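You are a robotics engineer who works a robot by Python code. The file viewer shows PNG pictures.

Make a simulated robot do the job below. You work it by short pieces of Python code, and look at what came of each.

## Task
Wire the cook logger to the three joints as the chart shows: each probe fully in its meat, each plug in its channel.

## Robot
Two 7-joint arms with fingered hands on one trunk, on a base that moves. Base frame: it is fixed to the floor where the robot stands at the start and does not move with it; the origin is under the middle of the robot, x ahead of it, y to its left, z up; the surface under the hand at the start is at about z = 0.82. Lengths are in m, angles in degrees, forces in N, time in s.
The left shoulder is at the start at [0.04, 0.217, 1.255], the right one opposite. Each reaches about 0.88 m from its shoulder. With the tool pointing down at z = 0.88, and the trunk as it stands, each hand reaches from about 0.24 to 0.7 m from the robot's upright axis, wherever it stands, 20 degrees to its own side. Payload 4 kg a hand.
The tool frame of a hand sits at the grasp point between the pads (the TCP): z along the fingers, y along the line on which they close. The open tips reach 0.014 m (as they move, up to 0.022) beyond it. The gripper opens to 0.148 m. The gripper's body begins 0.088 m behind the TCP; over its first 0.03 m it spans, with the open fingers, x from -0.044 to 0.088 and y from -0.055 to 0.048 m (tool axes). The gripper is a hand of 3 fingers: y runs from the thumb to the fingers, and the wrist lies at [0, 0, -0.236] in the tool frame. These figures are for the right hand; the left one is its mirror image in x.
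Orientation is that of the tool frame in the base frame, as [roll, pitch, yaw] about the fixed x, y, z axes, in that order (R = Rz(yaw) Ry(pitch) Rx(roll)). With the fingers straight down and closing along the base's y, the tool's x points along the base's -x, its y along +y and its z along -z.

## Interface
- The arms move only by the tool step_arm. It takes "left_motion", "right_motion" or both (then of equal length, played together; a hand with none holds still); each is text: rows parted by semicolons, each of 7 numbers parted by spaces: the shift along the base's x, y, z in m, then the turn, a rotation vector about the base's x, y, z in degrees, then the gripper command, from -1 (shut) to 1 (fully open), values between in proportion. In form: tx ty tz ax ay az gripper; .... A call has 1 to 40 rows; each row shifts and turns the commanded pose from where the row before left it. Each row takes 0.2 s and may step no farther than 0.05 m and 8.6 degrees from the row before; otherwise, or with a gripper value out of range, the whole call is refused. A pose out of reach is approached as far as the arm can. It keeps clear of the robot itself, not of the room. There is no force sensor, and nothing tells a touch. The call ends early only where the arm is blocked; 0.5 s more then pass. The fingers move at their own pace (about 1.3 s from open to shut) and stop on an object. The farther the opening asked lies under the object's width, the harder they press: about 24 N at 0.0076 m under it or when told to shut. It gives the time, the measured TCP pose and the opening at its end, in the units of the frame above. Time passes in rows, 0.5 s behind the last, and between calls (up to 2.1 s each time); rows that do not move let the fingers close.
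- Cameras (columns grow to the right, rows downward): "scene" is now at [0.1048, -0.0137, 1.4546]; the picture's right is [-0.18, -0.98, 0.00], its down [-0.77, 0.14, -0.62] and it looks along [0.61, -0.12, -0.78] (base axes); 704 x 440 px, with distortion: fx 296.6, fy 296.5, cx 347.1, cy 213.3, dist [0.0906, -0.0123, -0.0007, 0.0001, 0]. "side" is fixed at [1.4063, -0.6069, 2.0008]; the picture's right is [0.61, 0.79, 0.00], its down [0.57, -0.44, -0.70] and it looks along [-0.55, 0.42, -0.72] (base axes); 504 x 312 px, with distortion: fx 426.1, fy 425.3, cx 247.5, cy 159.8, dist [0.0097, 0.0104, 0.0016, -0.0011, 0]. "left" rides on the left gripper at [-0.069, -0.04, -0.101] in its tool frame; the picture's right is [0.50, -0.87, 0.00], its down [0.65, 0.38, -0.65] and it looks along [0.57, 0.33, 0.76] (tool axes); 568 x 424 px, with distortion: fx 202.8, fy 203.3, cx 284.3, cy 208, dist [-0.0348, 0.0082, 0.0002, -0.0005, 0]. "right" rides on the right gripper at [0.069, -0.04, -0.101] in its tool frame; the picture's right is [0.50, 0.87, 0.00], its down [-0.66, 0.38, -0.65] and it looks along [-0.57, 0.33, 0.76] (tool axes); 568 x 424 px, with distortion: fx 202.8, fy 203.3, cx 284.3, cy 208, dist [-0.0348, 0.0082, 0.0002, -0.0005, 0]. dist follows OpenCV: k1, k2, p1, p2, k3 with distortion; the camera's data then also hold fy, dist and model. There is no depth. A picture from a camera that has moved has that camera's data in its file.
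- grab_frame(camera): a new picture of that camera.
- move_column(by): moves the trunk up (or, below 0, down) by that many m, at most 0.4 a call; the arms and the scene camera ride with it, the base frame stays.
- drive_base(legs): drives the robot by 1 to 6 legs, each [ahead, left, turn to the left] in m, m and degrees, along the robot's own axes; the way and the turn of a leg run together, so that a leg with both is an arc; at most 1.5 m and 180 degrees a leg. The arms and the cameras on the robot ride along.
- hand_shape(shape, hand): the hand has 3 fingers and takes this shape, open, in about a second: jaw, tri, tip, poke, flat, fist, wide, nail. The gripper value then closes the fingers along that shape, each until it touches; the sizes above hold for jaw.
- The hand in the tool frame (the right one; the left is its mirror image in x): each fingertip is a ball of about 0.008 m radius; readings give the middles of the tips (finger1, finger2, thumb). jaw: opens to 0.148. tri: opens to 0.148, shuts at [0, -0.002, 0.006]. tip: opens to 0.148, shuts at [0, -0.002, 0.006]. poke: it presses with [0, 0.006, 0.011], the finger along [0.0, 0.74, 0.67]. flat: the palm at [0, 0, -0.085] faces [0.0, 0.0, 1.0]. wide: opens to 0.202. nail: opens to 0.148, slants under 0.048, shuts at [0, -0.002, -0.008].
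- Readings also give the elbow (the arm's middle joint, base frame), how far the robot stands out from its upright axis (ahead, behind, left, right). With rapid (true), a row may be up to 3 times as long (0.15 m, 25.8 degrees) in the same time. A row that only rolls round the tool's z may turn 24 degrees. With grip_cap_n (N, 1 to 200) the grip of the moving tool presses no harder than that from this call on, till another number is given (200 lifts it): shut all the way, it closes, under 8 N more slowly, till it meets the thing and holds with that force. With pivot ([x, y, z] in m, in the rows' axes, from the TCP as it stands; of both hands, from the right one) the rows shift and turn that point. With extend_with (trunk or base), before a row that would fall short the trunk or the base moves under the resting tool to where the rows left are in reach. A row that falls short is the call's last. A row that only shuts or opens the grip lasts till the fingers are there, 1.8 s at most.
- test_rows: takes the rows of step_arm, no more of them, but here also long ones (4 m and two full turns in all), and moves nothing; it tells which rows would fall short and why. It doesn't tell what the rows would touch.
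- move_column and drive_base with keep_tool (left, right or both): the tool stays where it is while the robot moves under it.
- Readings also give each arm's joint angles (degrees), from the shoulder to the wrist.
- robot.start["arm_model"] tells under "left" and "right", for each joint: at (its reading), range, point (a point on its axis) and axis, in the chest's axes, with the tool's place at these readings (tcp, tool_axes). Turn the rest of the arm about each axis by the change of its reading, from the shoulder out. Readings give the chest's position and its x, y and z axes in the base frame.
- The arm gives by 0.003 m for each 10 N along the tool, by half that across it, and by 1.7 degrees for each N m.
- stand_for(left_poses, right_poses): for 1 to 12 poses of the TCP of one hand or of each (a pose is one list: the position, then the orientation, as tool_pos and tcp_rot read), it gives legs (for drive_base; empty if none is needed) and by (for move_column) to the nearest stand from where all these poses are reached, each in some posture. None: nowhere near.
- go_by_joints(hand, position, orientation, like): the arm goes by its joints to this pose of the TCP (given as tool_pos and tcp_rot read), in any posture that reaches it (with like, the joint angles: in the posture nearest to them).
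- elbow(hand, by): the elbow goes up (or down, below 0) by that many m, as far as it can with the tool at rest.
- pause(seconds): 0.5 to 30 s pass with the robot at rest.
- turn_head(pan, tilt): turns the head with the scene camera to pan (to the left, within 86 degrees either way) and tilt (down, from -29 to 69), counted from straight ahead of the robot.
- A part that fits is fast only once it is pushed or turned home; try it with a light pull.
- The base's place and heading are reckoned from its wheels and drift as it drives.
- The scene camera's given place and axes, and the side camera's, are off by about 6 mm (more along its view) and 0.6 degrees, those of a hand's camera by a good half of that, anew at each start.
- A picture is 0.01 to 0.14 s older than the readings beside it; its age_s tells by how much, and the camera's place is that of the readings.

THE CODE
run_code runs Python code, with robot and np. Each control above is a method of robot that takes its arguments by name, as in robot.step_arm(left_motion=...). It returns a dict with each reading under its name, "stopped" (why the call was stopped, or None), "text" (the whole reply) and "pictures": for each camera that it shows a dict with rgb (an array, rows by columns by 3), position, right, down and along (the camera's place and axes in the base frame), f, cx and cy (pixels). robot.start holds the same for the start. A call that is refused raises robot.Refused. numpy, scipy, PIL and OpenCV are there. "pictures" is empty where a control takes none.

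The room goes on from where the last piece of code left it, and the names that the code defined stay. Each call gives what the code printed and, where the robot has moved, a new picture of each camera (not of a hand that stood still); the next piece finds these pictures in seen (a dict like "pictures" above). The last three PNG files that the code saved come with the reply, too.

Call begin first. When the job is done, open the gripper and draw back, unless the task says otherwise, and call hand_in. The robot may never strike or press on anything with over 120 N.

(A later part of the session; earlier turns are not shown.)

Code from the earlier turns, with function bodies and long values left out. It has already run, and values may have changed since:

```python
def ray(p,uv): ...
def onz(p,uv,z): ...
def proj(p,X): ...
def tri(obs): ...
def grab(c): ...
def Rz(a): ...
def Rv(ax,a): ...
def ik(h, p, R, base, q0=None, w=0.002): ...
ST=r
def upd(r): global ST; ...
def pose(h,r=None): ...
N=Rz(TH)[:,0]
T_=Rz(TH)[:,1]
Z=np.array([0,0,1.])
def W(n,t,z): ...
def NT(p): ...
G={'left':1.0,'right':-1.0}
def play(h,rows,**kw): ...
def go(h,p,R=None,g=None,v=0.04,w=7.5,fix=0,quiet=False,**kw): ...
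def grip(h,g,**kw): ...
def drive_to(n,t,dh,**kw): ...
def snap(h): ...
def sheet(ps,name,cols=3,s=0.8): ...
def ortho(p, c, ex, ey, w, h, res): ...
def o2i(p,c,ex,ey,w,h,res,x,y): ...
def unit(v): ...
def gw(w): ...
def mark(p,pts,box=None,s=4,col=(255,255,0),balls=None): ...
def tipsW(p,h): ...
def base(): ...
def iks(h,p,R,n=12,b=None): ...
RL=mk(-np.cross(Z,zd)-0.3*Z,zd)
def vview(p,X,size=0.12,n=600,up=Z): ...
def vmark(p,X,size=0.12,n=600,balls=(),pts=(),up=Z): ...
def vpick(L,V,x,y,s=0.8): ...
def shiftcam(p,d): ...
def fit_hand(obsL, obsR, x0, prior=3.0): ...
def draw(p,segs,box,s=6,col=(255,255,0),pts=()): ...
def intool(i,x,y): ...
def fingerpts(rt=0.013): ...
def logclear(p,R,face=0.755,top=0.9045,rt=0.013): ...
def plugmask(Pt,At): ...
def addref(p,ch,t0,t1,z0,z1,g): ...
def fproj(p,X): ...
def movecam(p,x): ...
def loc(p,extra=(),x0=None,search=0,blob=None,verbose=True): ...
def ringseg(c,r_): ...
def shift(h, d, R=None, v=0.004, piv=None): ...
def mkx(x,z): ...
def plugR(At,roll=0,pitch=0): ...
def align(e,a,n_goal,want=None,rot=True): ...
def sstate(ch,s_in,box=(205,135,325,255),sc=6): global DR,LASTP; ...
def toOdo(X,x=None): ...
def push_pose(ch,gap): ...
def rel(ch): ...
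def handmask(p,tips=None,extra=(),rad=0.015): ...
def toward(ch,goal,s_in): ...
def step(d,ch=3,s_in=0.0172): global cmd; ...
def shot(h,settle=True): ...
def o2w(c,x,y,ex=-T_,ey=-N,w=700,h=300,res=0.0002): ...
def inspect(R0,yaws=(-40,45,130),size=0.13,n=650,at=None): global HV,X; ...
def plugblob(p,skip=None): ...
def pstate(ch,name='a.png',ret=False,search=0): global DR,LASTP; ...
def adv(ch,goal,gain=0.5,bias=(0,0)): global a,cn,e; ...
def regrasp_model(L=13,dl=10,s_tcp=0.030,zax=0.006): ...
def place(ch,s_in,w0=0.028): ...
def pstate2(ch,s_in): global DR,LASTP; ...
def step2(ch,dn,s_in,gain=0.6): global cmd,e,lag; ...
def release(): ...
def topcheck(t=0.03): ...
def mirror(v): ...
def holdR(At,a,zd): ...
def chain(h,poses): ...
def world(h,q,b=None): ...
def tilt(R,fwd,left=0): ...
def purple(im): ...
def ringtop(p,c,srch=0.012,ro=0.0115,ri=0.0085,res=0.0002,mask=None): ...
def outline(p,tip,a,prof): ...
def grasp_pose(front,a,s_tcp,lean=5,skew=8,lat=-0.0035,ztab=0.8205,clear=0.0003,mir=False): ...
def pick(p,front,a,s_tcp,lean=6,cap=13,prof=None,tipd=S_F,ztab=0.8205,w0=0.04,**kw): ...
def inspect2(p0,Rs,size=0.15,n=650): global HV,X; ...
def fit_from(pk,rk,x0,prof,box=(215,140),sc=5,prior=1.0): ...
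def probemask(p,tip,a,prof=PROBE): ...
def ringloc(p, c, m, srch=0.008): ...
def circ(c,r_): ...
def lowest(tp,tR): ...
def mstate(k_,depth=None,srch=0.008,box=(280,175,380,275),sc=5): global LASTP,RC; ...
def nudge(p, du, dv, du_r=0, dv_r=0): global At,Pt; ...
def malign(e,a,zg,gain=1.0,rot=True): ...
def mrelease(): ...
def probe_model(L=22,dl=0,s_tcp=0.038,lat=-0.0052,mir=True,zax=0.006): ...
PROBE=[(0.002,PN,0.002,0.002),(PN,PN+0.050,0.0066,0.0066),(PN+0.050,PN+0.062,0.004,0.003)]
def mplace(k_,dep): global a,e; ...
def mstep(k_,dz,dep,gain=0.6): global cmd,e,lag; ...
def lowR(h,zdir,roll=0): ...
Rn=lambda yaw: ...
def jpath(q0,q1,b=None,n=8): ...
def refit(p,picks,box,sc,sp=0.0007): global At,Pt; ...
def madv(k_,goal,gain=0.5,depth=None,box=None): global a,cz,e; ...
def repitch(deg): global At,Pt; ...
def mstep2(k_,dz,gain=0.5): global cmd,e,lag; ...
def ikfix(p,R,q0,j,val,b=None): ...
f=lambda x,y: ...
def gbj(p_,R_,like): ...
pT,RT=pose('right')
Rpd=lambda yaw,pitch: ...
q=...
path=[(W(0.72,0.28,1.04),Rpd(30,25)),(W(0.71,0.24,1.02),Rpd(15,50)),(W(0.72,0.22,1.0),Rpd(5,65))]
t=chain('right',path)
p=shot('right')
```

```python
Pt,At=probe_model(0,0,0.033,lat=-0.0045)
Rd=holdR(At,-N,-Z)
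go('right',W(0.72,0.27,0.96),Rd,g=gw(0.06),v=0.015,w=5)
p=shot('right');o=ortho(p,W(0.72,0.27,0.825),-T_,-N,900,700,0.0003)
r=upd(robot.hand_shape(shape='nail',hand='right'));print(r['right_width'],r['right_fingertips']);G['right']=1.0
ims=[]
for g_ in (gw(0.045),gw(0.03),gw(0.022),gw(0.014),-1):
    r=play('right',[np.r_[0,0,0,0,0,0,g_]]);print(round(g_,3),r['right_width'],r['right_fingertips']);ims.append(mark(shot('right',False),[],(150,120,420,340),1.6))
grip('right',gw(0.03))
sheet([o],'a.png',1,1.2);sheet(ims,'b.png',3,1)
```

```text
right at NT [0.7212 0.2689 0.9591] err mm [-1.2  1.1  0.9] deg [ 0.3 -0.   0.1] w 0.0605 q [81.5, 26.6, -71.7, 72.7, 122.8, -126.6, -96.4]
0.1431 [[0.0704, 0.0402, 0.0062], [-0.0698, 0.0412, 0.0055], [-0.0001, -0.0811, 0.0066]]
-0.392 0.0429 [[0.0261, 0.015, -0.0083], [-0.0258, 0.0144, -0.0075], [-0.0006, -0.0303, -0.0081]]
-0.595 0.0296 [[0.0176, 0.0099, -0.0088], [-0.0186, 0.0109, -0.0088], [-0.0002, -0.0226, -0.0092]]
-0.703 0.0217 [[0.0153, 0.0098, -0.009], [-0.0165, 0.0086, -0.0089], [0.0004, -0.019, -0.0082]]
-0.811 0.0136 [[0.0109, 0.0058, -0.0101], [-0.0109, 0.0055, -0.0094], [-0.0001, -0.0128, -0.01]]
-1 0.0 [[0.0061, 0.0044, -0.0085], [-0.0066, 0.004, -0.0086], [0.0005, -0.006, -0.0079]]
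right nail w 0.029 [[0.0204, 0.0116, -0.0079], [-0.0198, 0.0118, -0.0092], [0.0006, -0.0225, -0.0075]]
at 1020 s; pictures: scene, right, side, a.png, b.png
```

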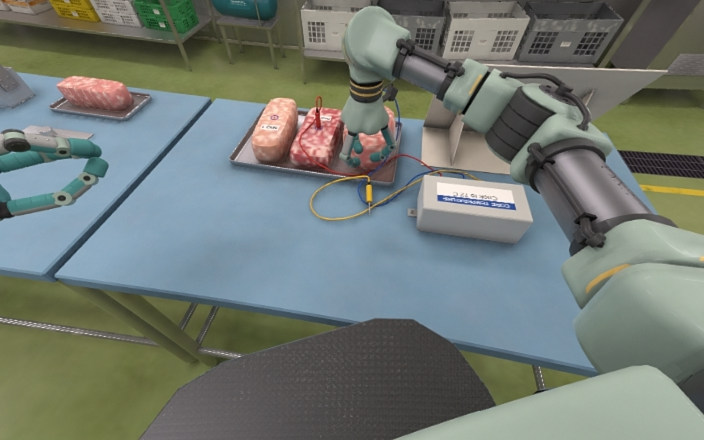

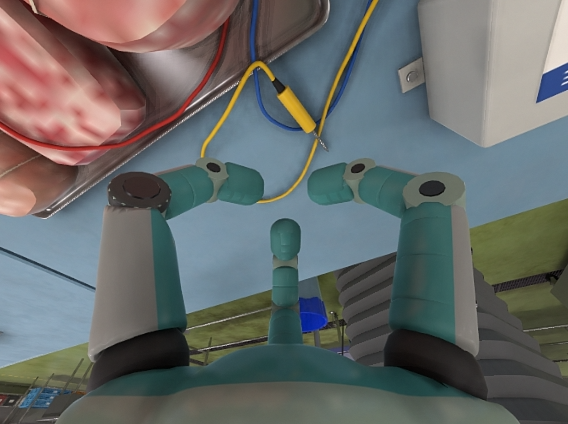

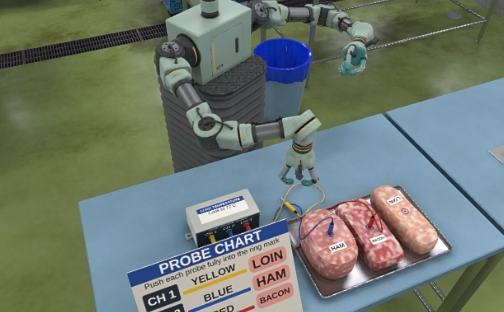

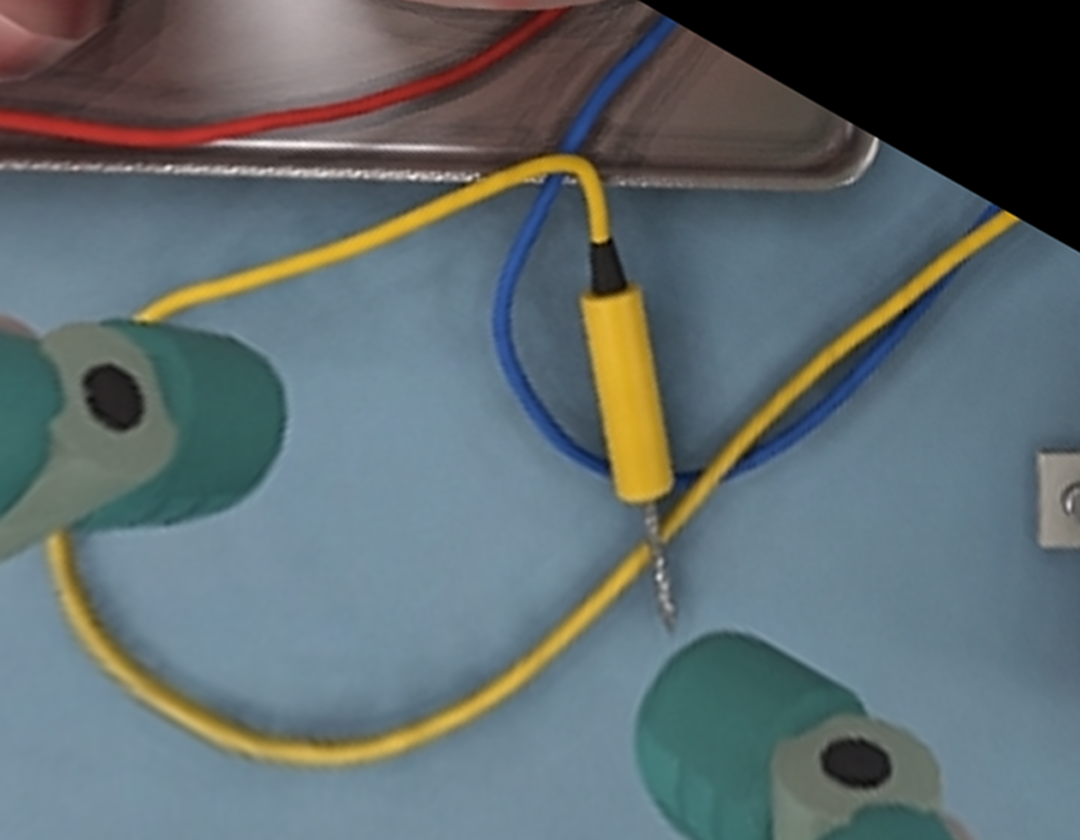

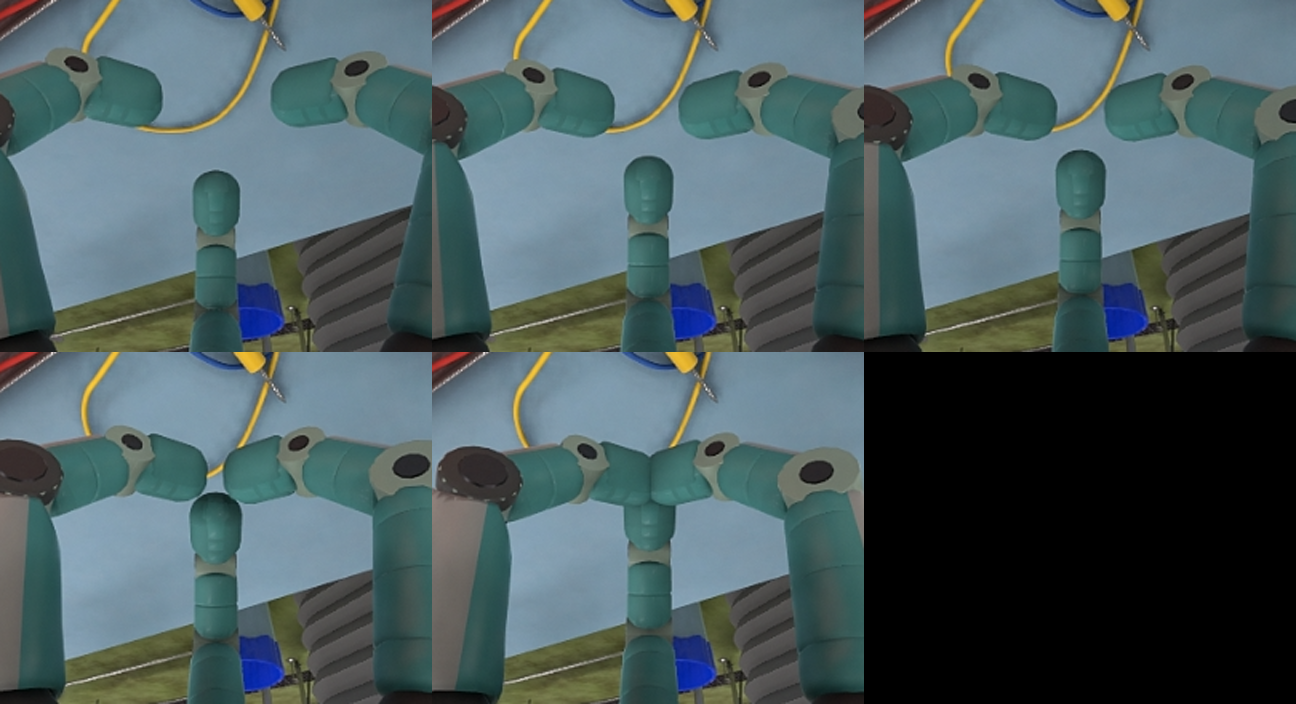

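```python
pA=p
shift('right',[-0.02,0,0.02],v=0.01)
upd(robot.hand_shape(shape='jaw',hand='right'));G['right']=1.0;grip('right',gw(0.04))
go('left',W(0.40,0.62,1.15),RL,v=0.03,quiet=True)
drive_to(0.10,0.42,25)
Rrev=holdR(At,unit(W(1,0.13,0)),-Z)
q=np.array(ST['right_joint angles'],float)
path=[(W(0.70,0.36,0.99),Rz(-60)@Rd),(W(0.70,0.28,0.99),Rz(-120)@Rd),(W(0.725,0.245,0.95),Rrev),(W(0.735,0.243,0.90),Rrev)]
t=chain('right',path+[(W(0.74,0.243,0.84),Rrev),(W(0.73,0.26,0.92),Rrev),(W(0.70,0.38,0.93),Rz(90)@Rrev),(W(0.68,0.50,0.91),Rz(180)@Rrev),(W(0.68,0.62,0.85),Rz(255)@Rrev)])
```

```text
right jaw w 0.0391 [[0.0246, 0.0124, 0.0061], [-0.0242, 0.0133, 0.006], [-0.0002, -0.0285, 0.0065]]
base NT [0.0972 0.4226] dh 24.7
[3, 6, 9, 10, 11, 12, 16, 20, 23] right hand would fall short: row 23 (row 23: joint 7 at its end (1 is at the shoulder); short by 0.015 m and 8.0 degrees; another posture of the arm reaches the last pose; with extend_with the robot looks for a place from which the rows are in reach)
at 1029 s; pictures: scene, right, left, side
```

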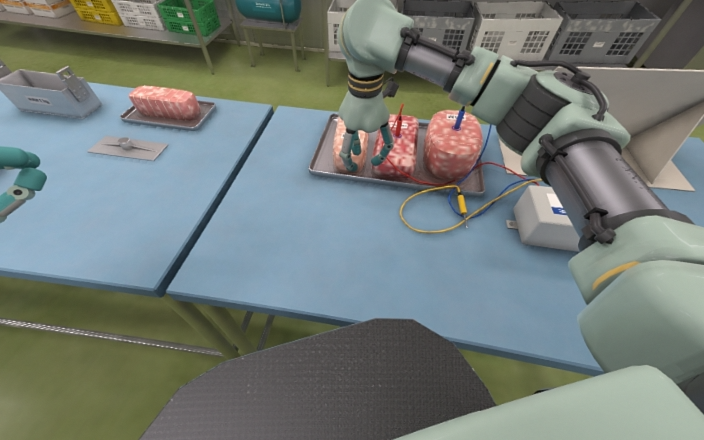

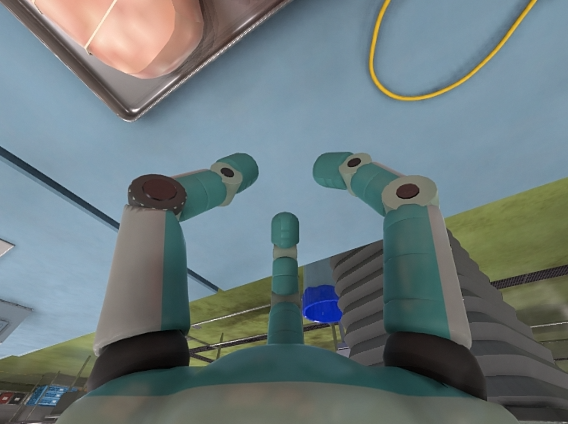

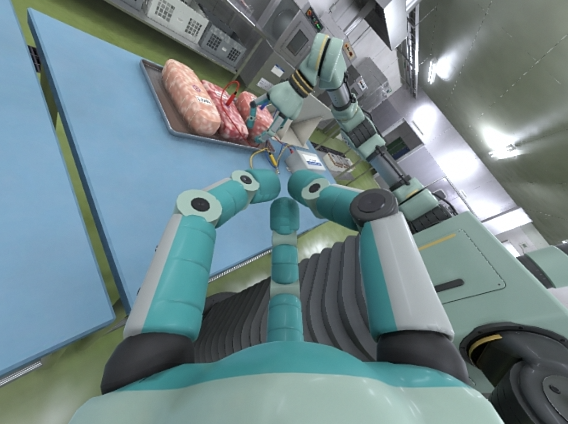

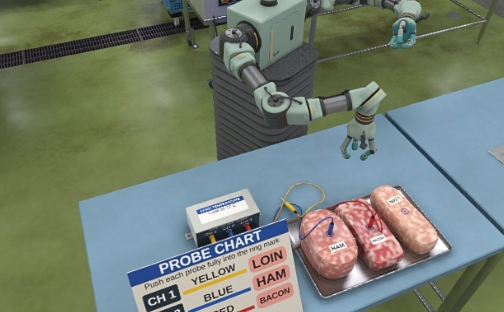

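```python
PV=[]
for i,(p_,R_) in enumerate(path):
    go('right',p_,R_,v=0.02,w=6,g=gw(0.04))
    if i in(1,3):PV.append(shot('right'))
c=W(0.725,0.24,0.833)
sheet([ortho(p_,c,-T_,-N,500,700,0.0002) for p_ in PV],'a.png',2,1.3);print([NT(p_['position']) for p_ in PV])
```

```text
right at NT [0.7004 0.36   0.9893] err mm [-0.4 -0.   0.7] deg [ 0.3  0.  -0.1] w 0.0389 q [91.8, 49.9, -85.6, 94.0, 131.0, -117.9, -41.4]
right at NT [0.6978 0.28   0.9909] err mm [ 2.2 -0.  -0.9] deg [ 0.  -0.   0.2] w 0.0389 q [99.3, 60.9, -95.8, 97.8, 131.0, -111.7, 7.9]
right at NT [0.726  0.2464 0.9508] err mm [-1.  -1.4 -0.8] deg [0.1 0.2 0.1] w 0.0389 q [98.3, 62.2, -102.3, 91.3, 125.2, -102.4, 47.8]
right at NT [0.7316 0.2423 0.9022] err mm [ 3.4  0.7 -2.2] deg [-0.2  0.   0.1] w 0.0389 q [91.2, 61.6, -101.3, 88.1, 119.7, -95.2, 42.4]
[array([0.6315, 0.2407, 1.0914]), array([0.6605, 0.2716, 1.0004])]
at 1039 s; pictures: scene, right, side, a.png
```

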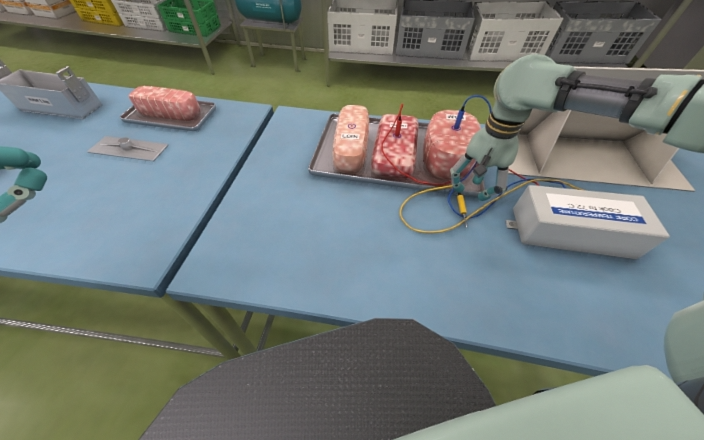

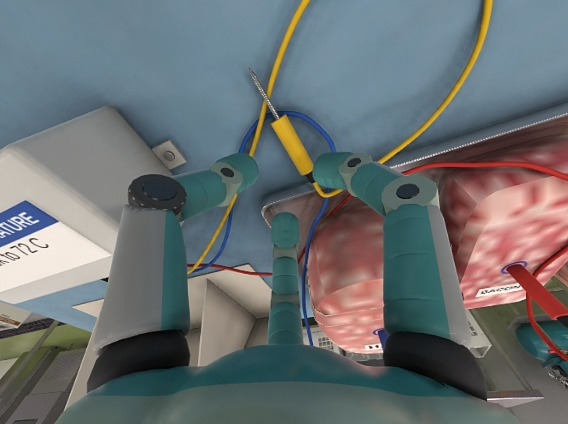

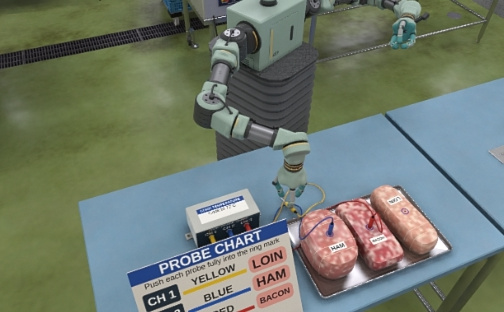

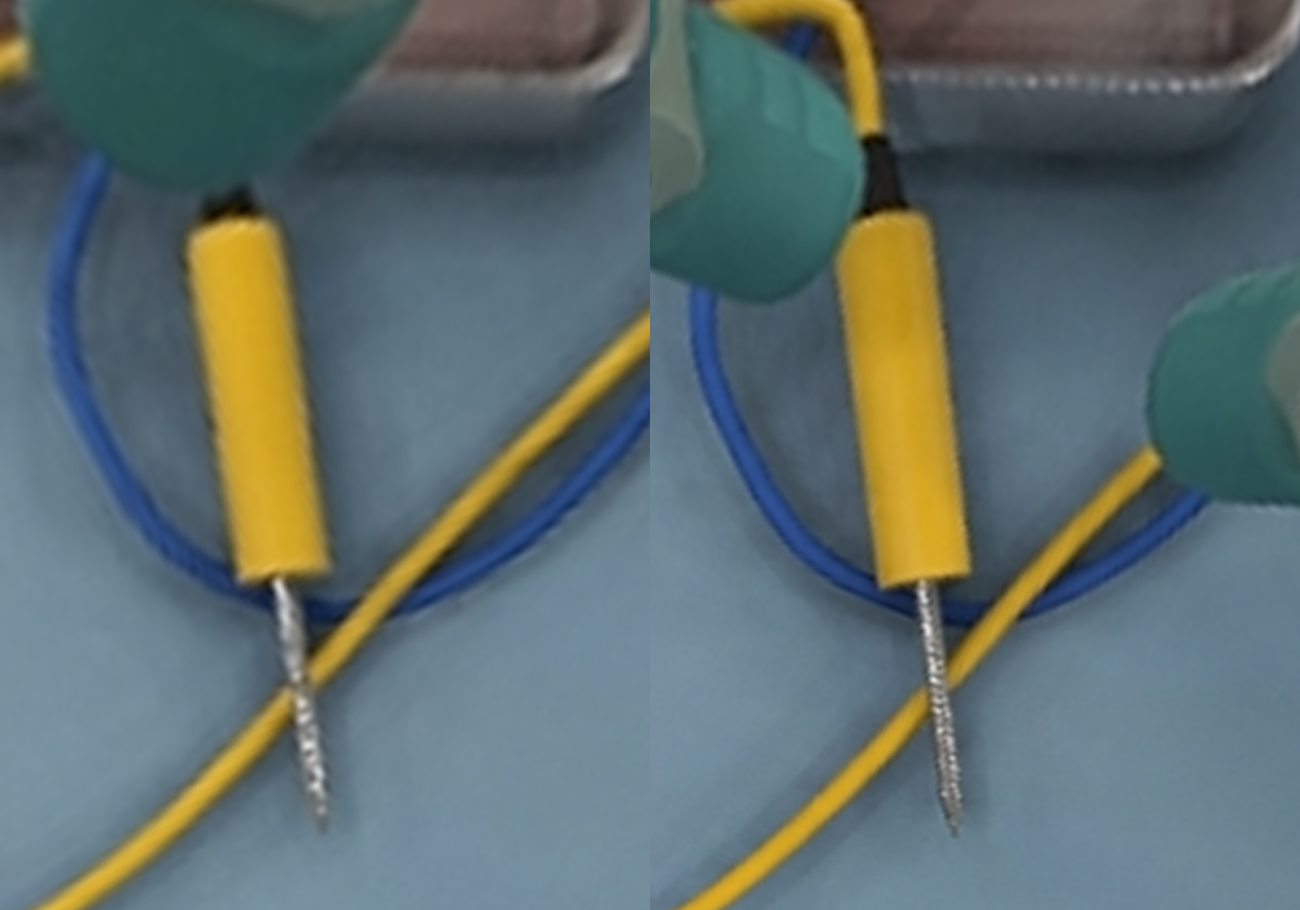

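```python
cA=W(0.72,0.27,0.825)
uA=lambda x,y:(pA,proj(pA,o2w(cA,x/1.2,y/1.2,w=900,h=700,res=0.0003)))
u1=lambda i,x,y:(PV[i],proj(PV[i],o2w(c,x/1.3,y/1.3,w=500,h=700)))
Ps=[]
for oA,o1,o2 in [((671,632),(322,832),(305,835)),((645,490),(285,575),(274,577)),((610,293),(232,235),(233,228))]:
    X_,res_=tri([uA(*oA),u1(0,*o1),u1(1,*o2)]);Ps.append(X_);print(NT(X_),res_.round(4))
print(np.linalg.norm(Ps[0]-Ps[1]),np.linalg.norm(Ps[1]-Ps[2]),NT(unit(Ps[0]-Ps[2])))
```

```text
[0.6671 0.2396 0.8244] [0.0026 0.0012 0.0019]
[0.706  0.2456 0.8329] [0.0026 0.0006 0.0021]
[0.7546 0.2532 0.841 ] [0.0024 0.0006 0.0018]
0.04021834658534453 0.04988646517868623 [-0.9712 -0.1503 -0.185 ]
at 1039 s; pictures: none, as the robot has not moved
```

```python
from scipy.optimize import brentq
tipw=onz(*u1(1,305,835),0.8235);o_,d_=ray(*u1(1,233,228))
ts=[t_ for t_ in np.linspace(0.1,0.22,1200) if abs(np.linalg.norm(o_+d_*t_-tipw)-0.09)<0.0001];print([NT(o_+d_*t_).round(4) for t_ in ts[::3]])
rearw=onz(*u1(1,233,228),0.841);aw=unit(tipw-rearw);print(NT(tipw),NT(rearw),np.linalg.norm(tipw-rearw))
A0=mirror(np.array([-1.,0,0]));l0=np.array([0.866,0.5,0])
gR=holdR(A0,-aw,-Z);Cw=tipw-aw*0.066
gp=Cw-gR@(l0*0.0045+np.array([0,0,0.004]));print(NT(gp))
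Pt=gR.T@(tipw-gp);At=gR.T@aw
go('right',gp-gR[:,2]*0.022,gR,g=gw(0.027),v=0.01,w=4)
p0=shot('right');d0=gp-gR[:,2]*0.022-p0['tp']
shift('right',NT(d0*0.7+gR[:,2]*0.022),v=0.004)
p1=shot('right');print(NT(gp-p1['tp'])*1000,p1['tips'])
bx=(200,60,370,260)
sheet([draw(p_,outline(p_,tipw,aw,PROBE),bx,4) for p_ in (p0,p1)],'a.png',2,1)
```

```text
[array([0.7275, 0.2598, 0.8874]), array([0.7277, 0.2597, 0.8872]), array([0.7278, 0.2597, 0.8869]), array([0.7533, 0.2552, 0.8441]), array([0.7534, 0.2552, 0.8438])]
[0.6668 0.2414 0.8235] [0.7551 0.2549 0.841 ] 0.09102739414295369
[0.7307 0.2466 0.8401]
right at NT [0.7289 0.246  0.8602] err mm [-2.4 -0.1  1.5] deg [ 0.  -0.1 -0.2] w 0.0263 q [84.3, 65.8, -100.2, 99.5, 98.9, -80.8, 46.2]
[-0.6926 -0.3629  0.2856] [[ 0.0177  0.0101  0.0066]
 [-0.0176  0.0101  0.0056]
 [-0.0001 -0.0218  0.0059]]
at 1044 s; pictures: scene, right, side, a.png
```

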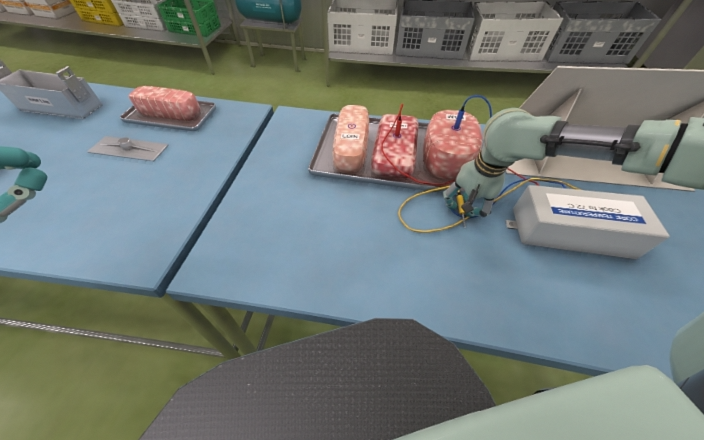

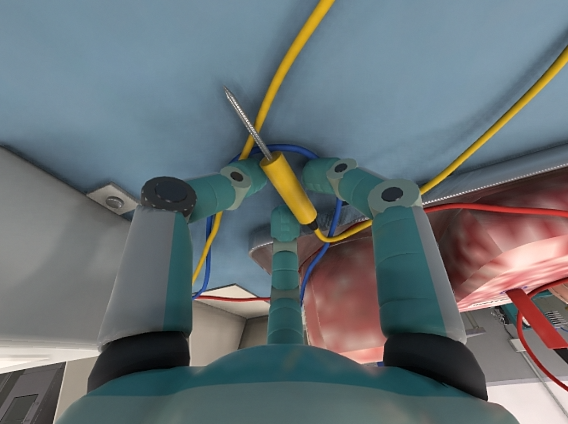

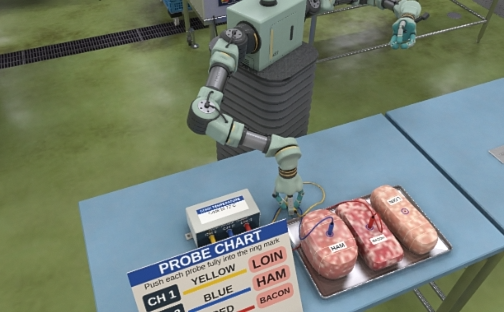

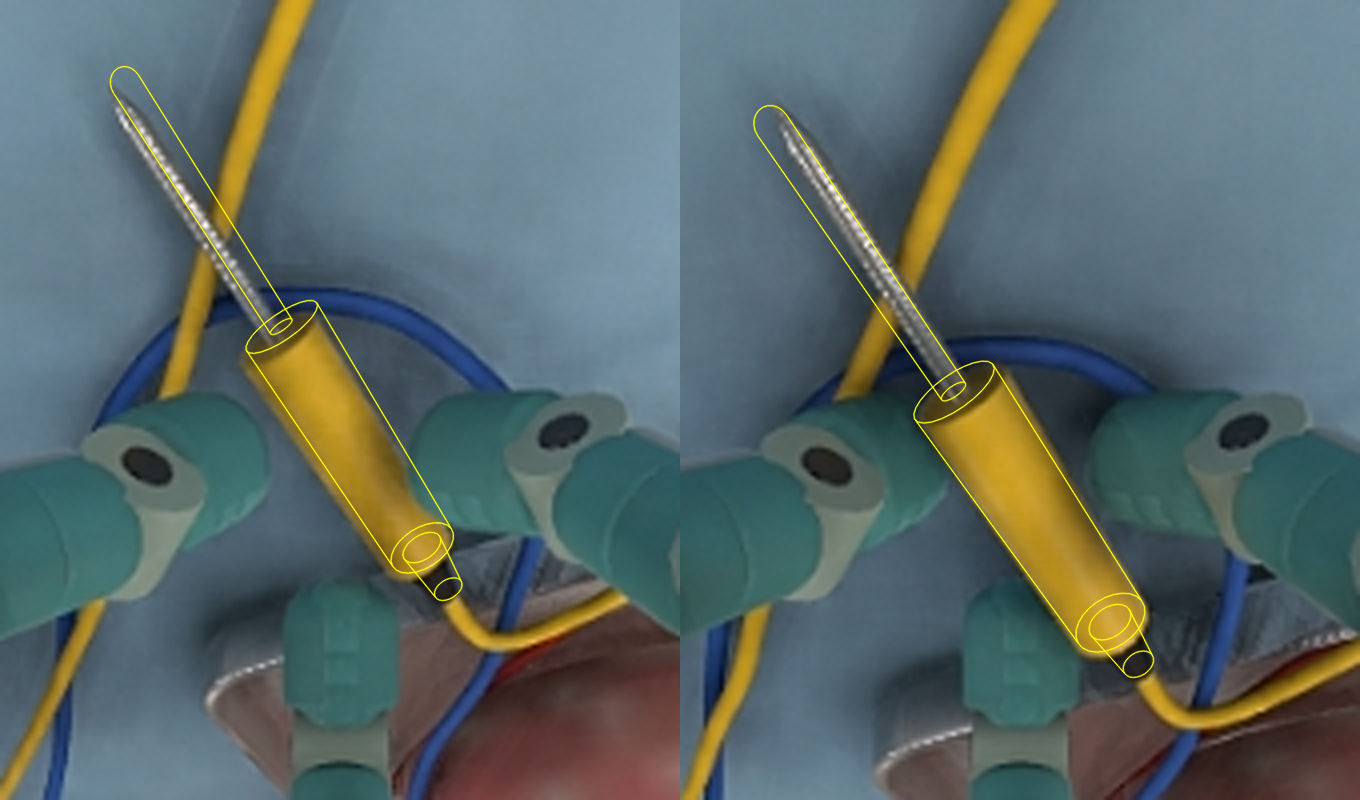

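```python
grip('right',-1,grip_cap_n=10);p2=shot('right');print(p2['tips'])
ims=[draw(p2,outline(p2,tipw,aw,PROBE),bx,3)]
def hold_ok():
    f=np.array(ST['right_fingertips']);l=np.array([0.866,0.5,0]);gap=f[0]@l-(f[1]@l+f[2]@l)/2
    print('   gap',round(gap*1000,1),f[:,2],'elbow',NT(np.array(ST['right_elbow'])).round(2));return gap>0.0205
path=[(gp+W(-0.005,0,0.045),gR),(W(0.70,0.31,0.895),Rz(45)@Rrev),(W(0.69,0.38,0.895),Rz(100)@Rrev)]
for p_,R_ in path:
    go('right',p_,R_,v=0.012,w=6)
    p3=shot('right',False);ims.append(mark(p3,[],bx,3))
    if not hold_ok():break
sheet(ims,'a.png',2,1)
```

```text
right jaw w 0.0144 [[0.0158, 0.0076, 0.0057], [-0.0088, 0.0042, 0.0065], [0.0002, -0.0149, 0.0043]]
[[ 0.0138  0.0084  0.0063]
 [-0.0049  0.003   0.0066]
 [ 0.0005 -0.011   0.0064]]
right at NT [0.725  0.2481 0.8859] err mm [ 0.8 -1.5 -0.8] deg [ 0.  -0.1 -0.2] w 0.0 q [87.0, 66.7, -99.1, 101.5, 101.9, -85.1, 48.1]
   gap 11.7 [0.0049 0.0081 0.0066] elbow [0.51 0.02 1.18]
at 1047 s; pictures: scene, right, side, a.png
```

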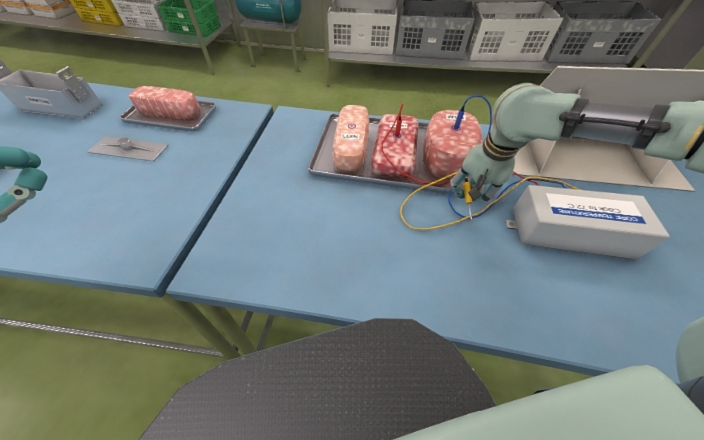

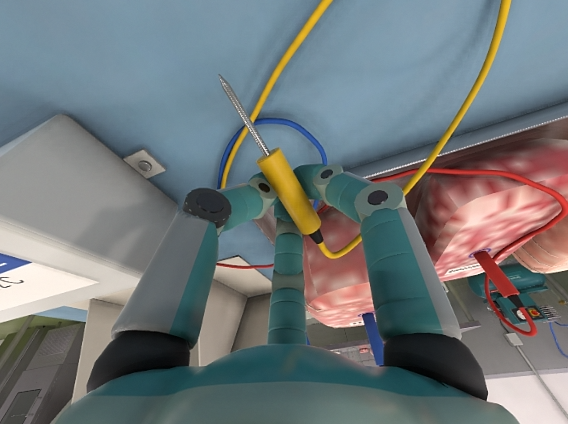

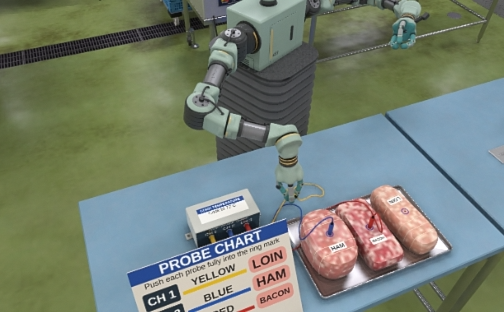

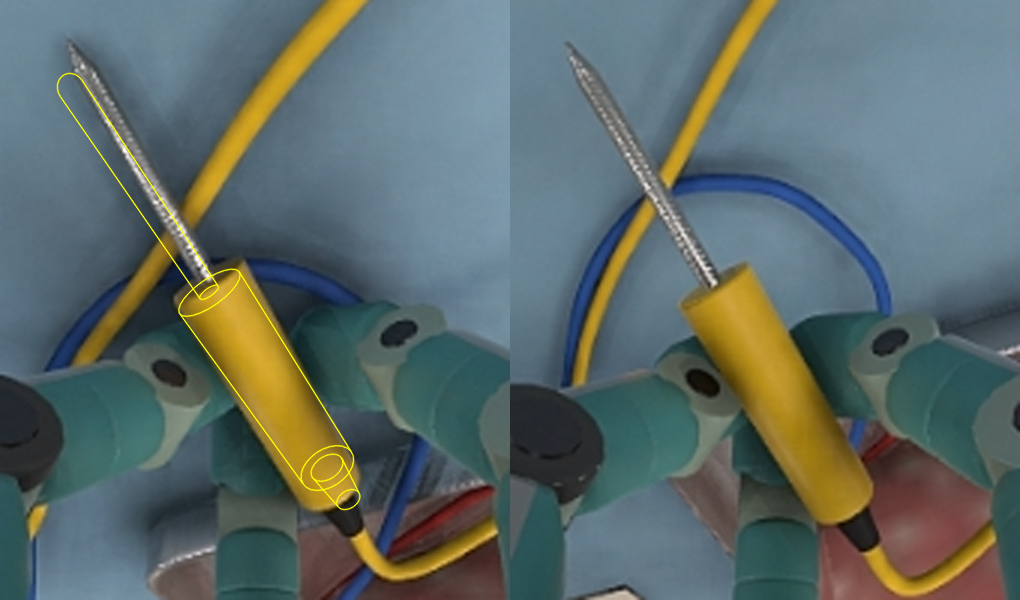

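```python
ims=[]
path=[(W(0.71,0.29,0.88),Rz(40)@Rrev),(W(0.70,0.35,0.875),Rz(90)@Rrev),(W(0.69,0.41,0.87),Rz(140)@Rrev)]
for p_,R_ in path:
    go('right',p_,R_,v=0.01,w=5)
    ims.append(shot('right',False))
sheet(ims,'a.png',2,1.1)
```

```text
right at NT [0.71   0.2896 0.8811] err mm [-0.   0.4 -1.1] deg [-0.1 -0.   0.3] w 0.0 q [88.7, 57.9, -100.3, 93.3, 116.8, -93.8, 11.3]
right at NT [0.7012 0.3491 0.8762] err mm [-1.2  0.9 -1.2] deg [0.1 0.1 0.3] w 0.0 q [84.0, 51.1, -93.9, 93.2, 115.3, -97.8, -30.0]
right at NT [0.6896 0.4113 0.8675] err mm [ 0.4 -1.3  2.5] deg [-0.  -0.  -0.5] w 0.0 q [79.5, 42.9, -87.7, 90.9, 114.3, -102.7, -73.0]
at 1055 s; pictures: scene, right, side, a.png
```

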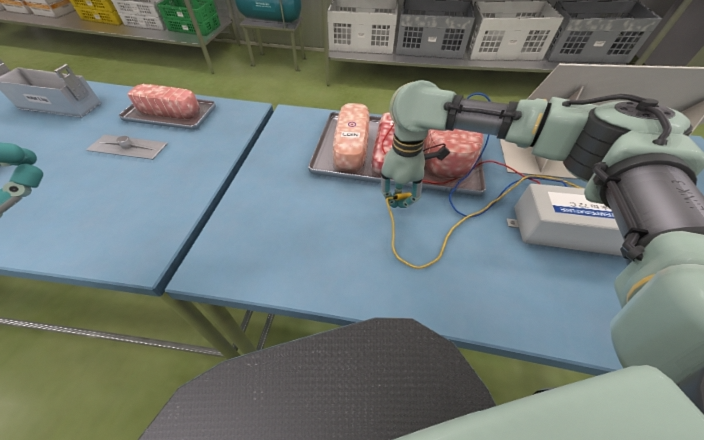

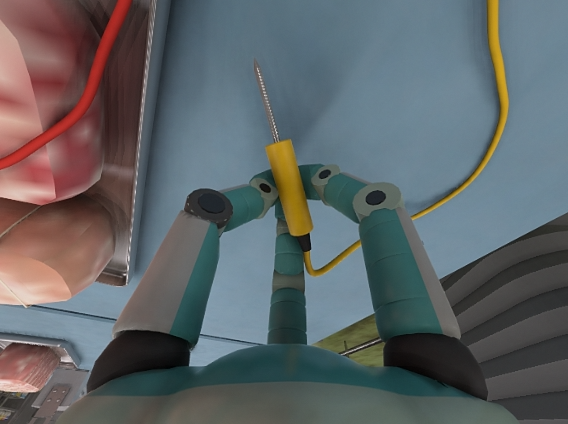

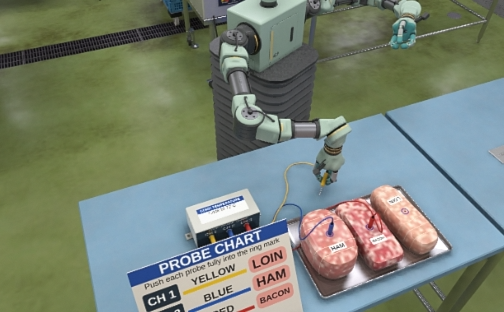

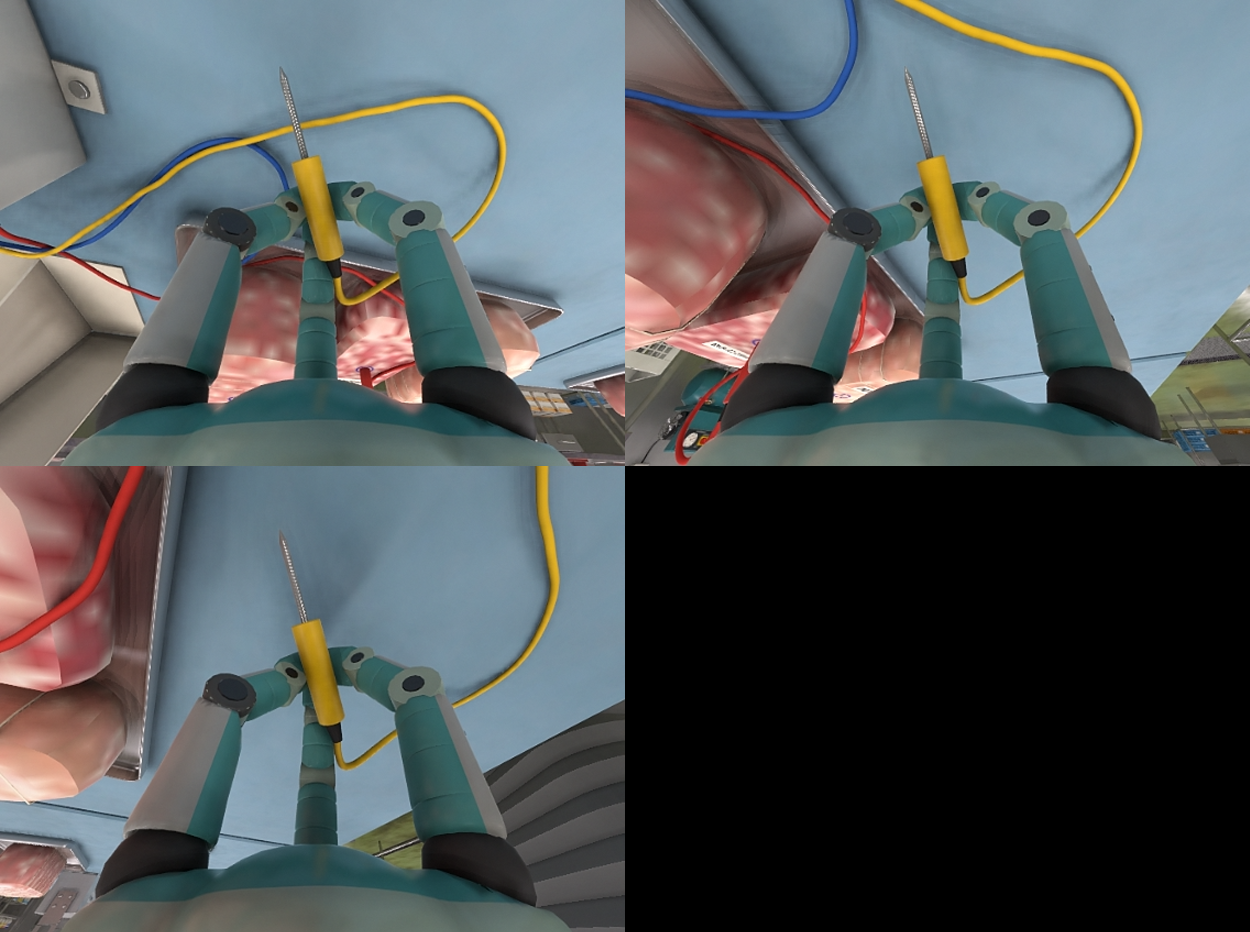

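```python
ims=[]
path=[(W(0.68,0.48,0.866),Rz(175)@Rrev),(W(0.675,0.55,0.862),Rz(210)@Rrev),(W(0.67,0.61,0.858),Rz(238)@Rrev)]
t=chain('right',path)
for p_,R_ in path:
    r=go('right',p_,R_,v=0.01,w=5)
    ims.append(shot('right',False))
    if r.get('stopped'):break
sheet(ims,'a.png',2,1.1)
```

```text
[2, 4, 6] every row is in reach
right at NT [0.6794 0.478  0.8668] err mm [ 0.6  2.  -0.8] deg [ 0.  -0.1  0.3] w 0.0 q [77.6, 33.4, -84.1, 85.7, 113.8, -107.0, -101.3]
right at NT [0.6742 0.5496 0.8617] err mm [0.8 0.4 0.3] deg [ 0.2 -0.3 -0.2] w 0.0 q [75.4, 21.9, -79.6, 75.0, 111.9, -111.3, -134.9]
right at NT [0.6704 0.6105 0.857 ] err mm [-0.4 -0.5  1. ] deg [-0.1  0.   0.3] w 0.0 q [74.3, 11.4, -75.5, 62.8, 108.1, -112.9, -164.3]
at 1061 s; pictures: scene, right, side, a.png
```

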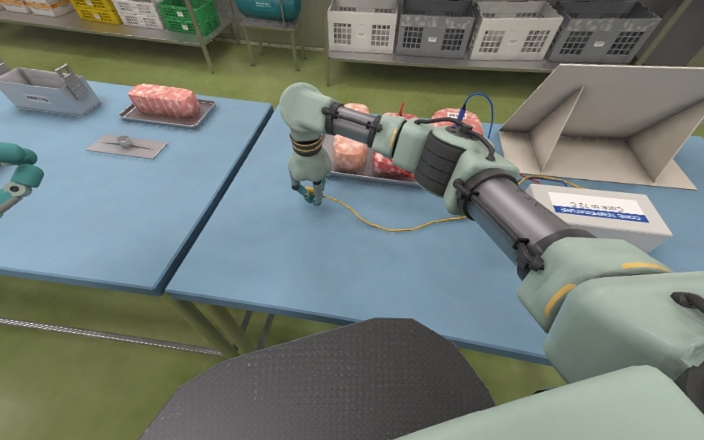

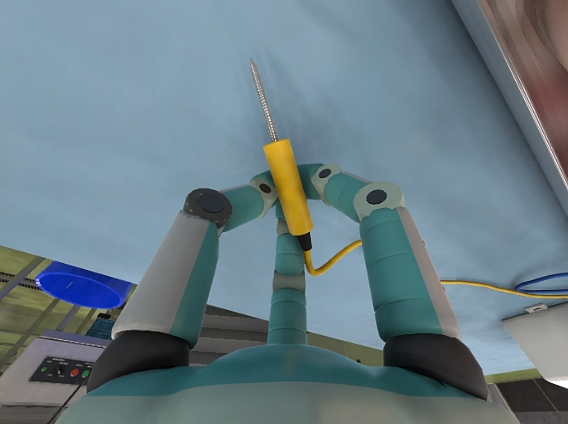

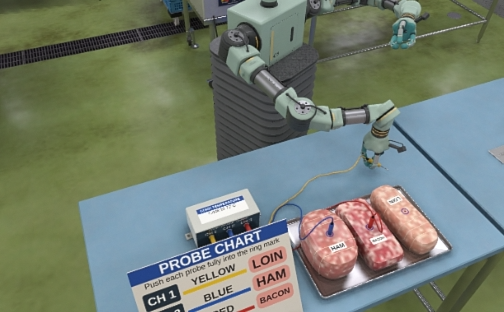

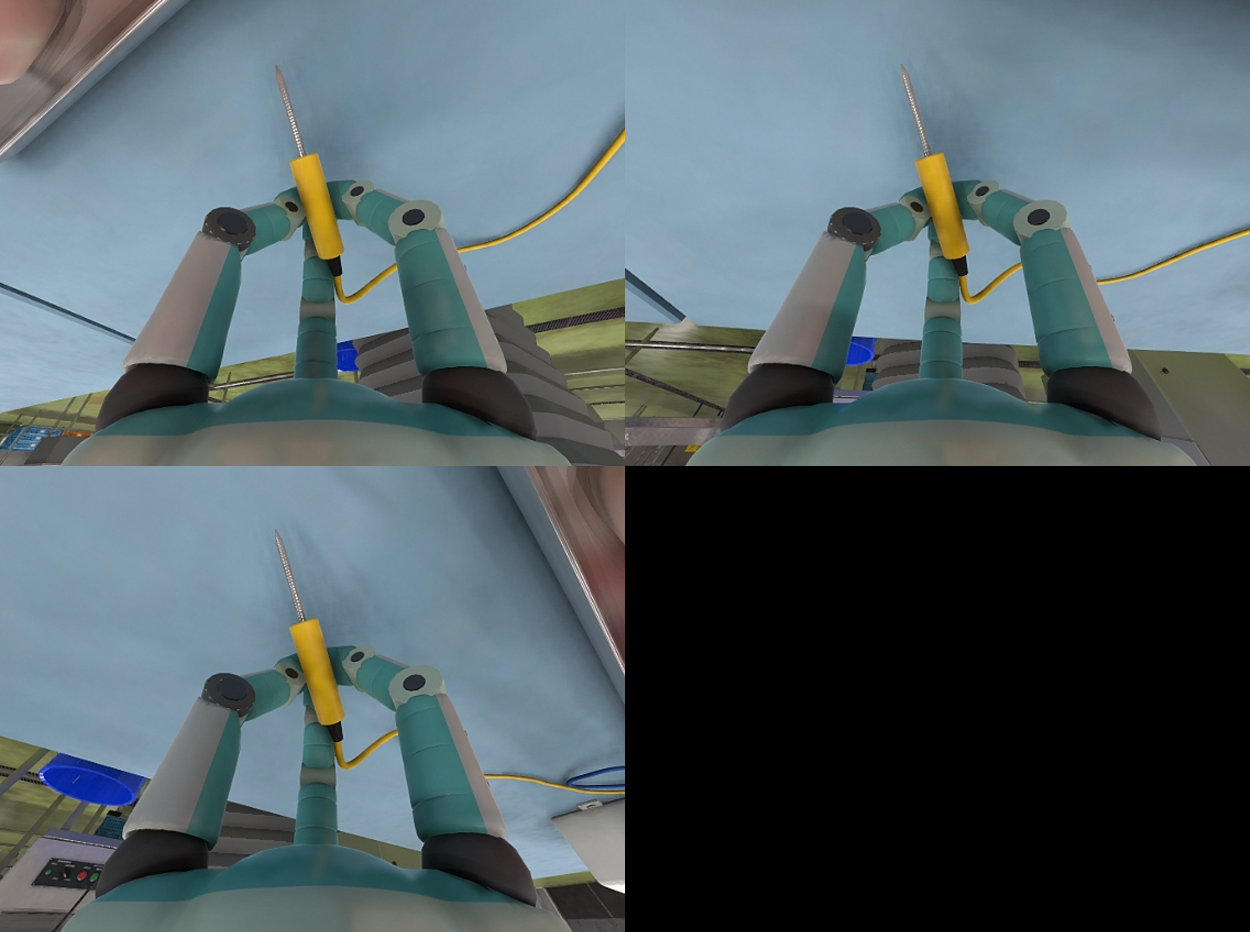

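```python
go('right',W(0.70,0.60,0.857),v=0.008)
drive_to(0.10,0.49,25)
ims=[shot('right')];print(NT(pose('right')[0]))
for k in range(2):
    shift('right',[0.003,0.012,0],v=0.004);ims.append(shot('right',False))
s1=grab('scene');print(NT(pose('right')[0]))
sheet(ims,'a.png',2,1.1)
```

```text
right at NT [0.7    0.6005 0.8577] err mm [-0.  -0.5 -0.7] deg [ 0.1 -0.1 -0.1] w 0.0 q [74.0, 10.6, -71.5, 55.5, 105.9, -113.9, -171.2]
base NT [0.0986 0.4876] dh 24.6
[0.7039 0.6669 0.8569]
[0.7083 0.678  0.8584]
at 1069 s; pictures: scene, right, left, side, a.png
```

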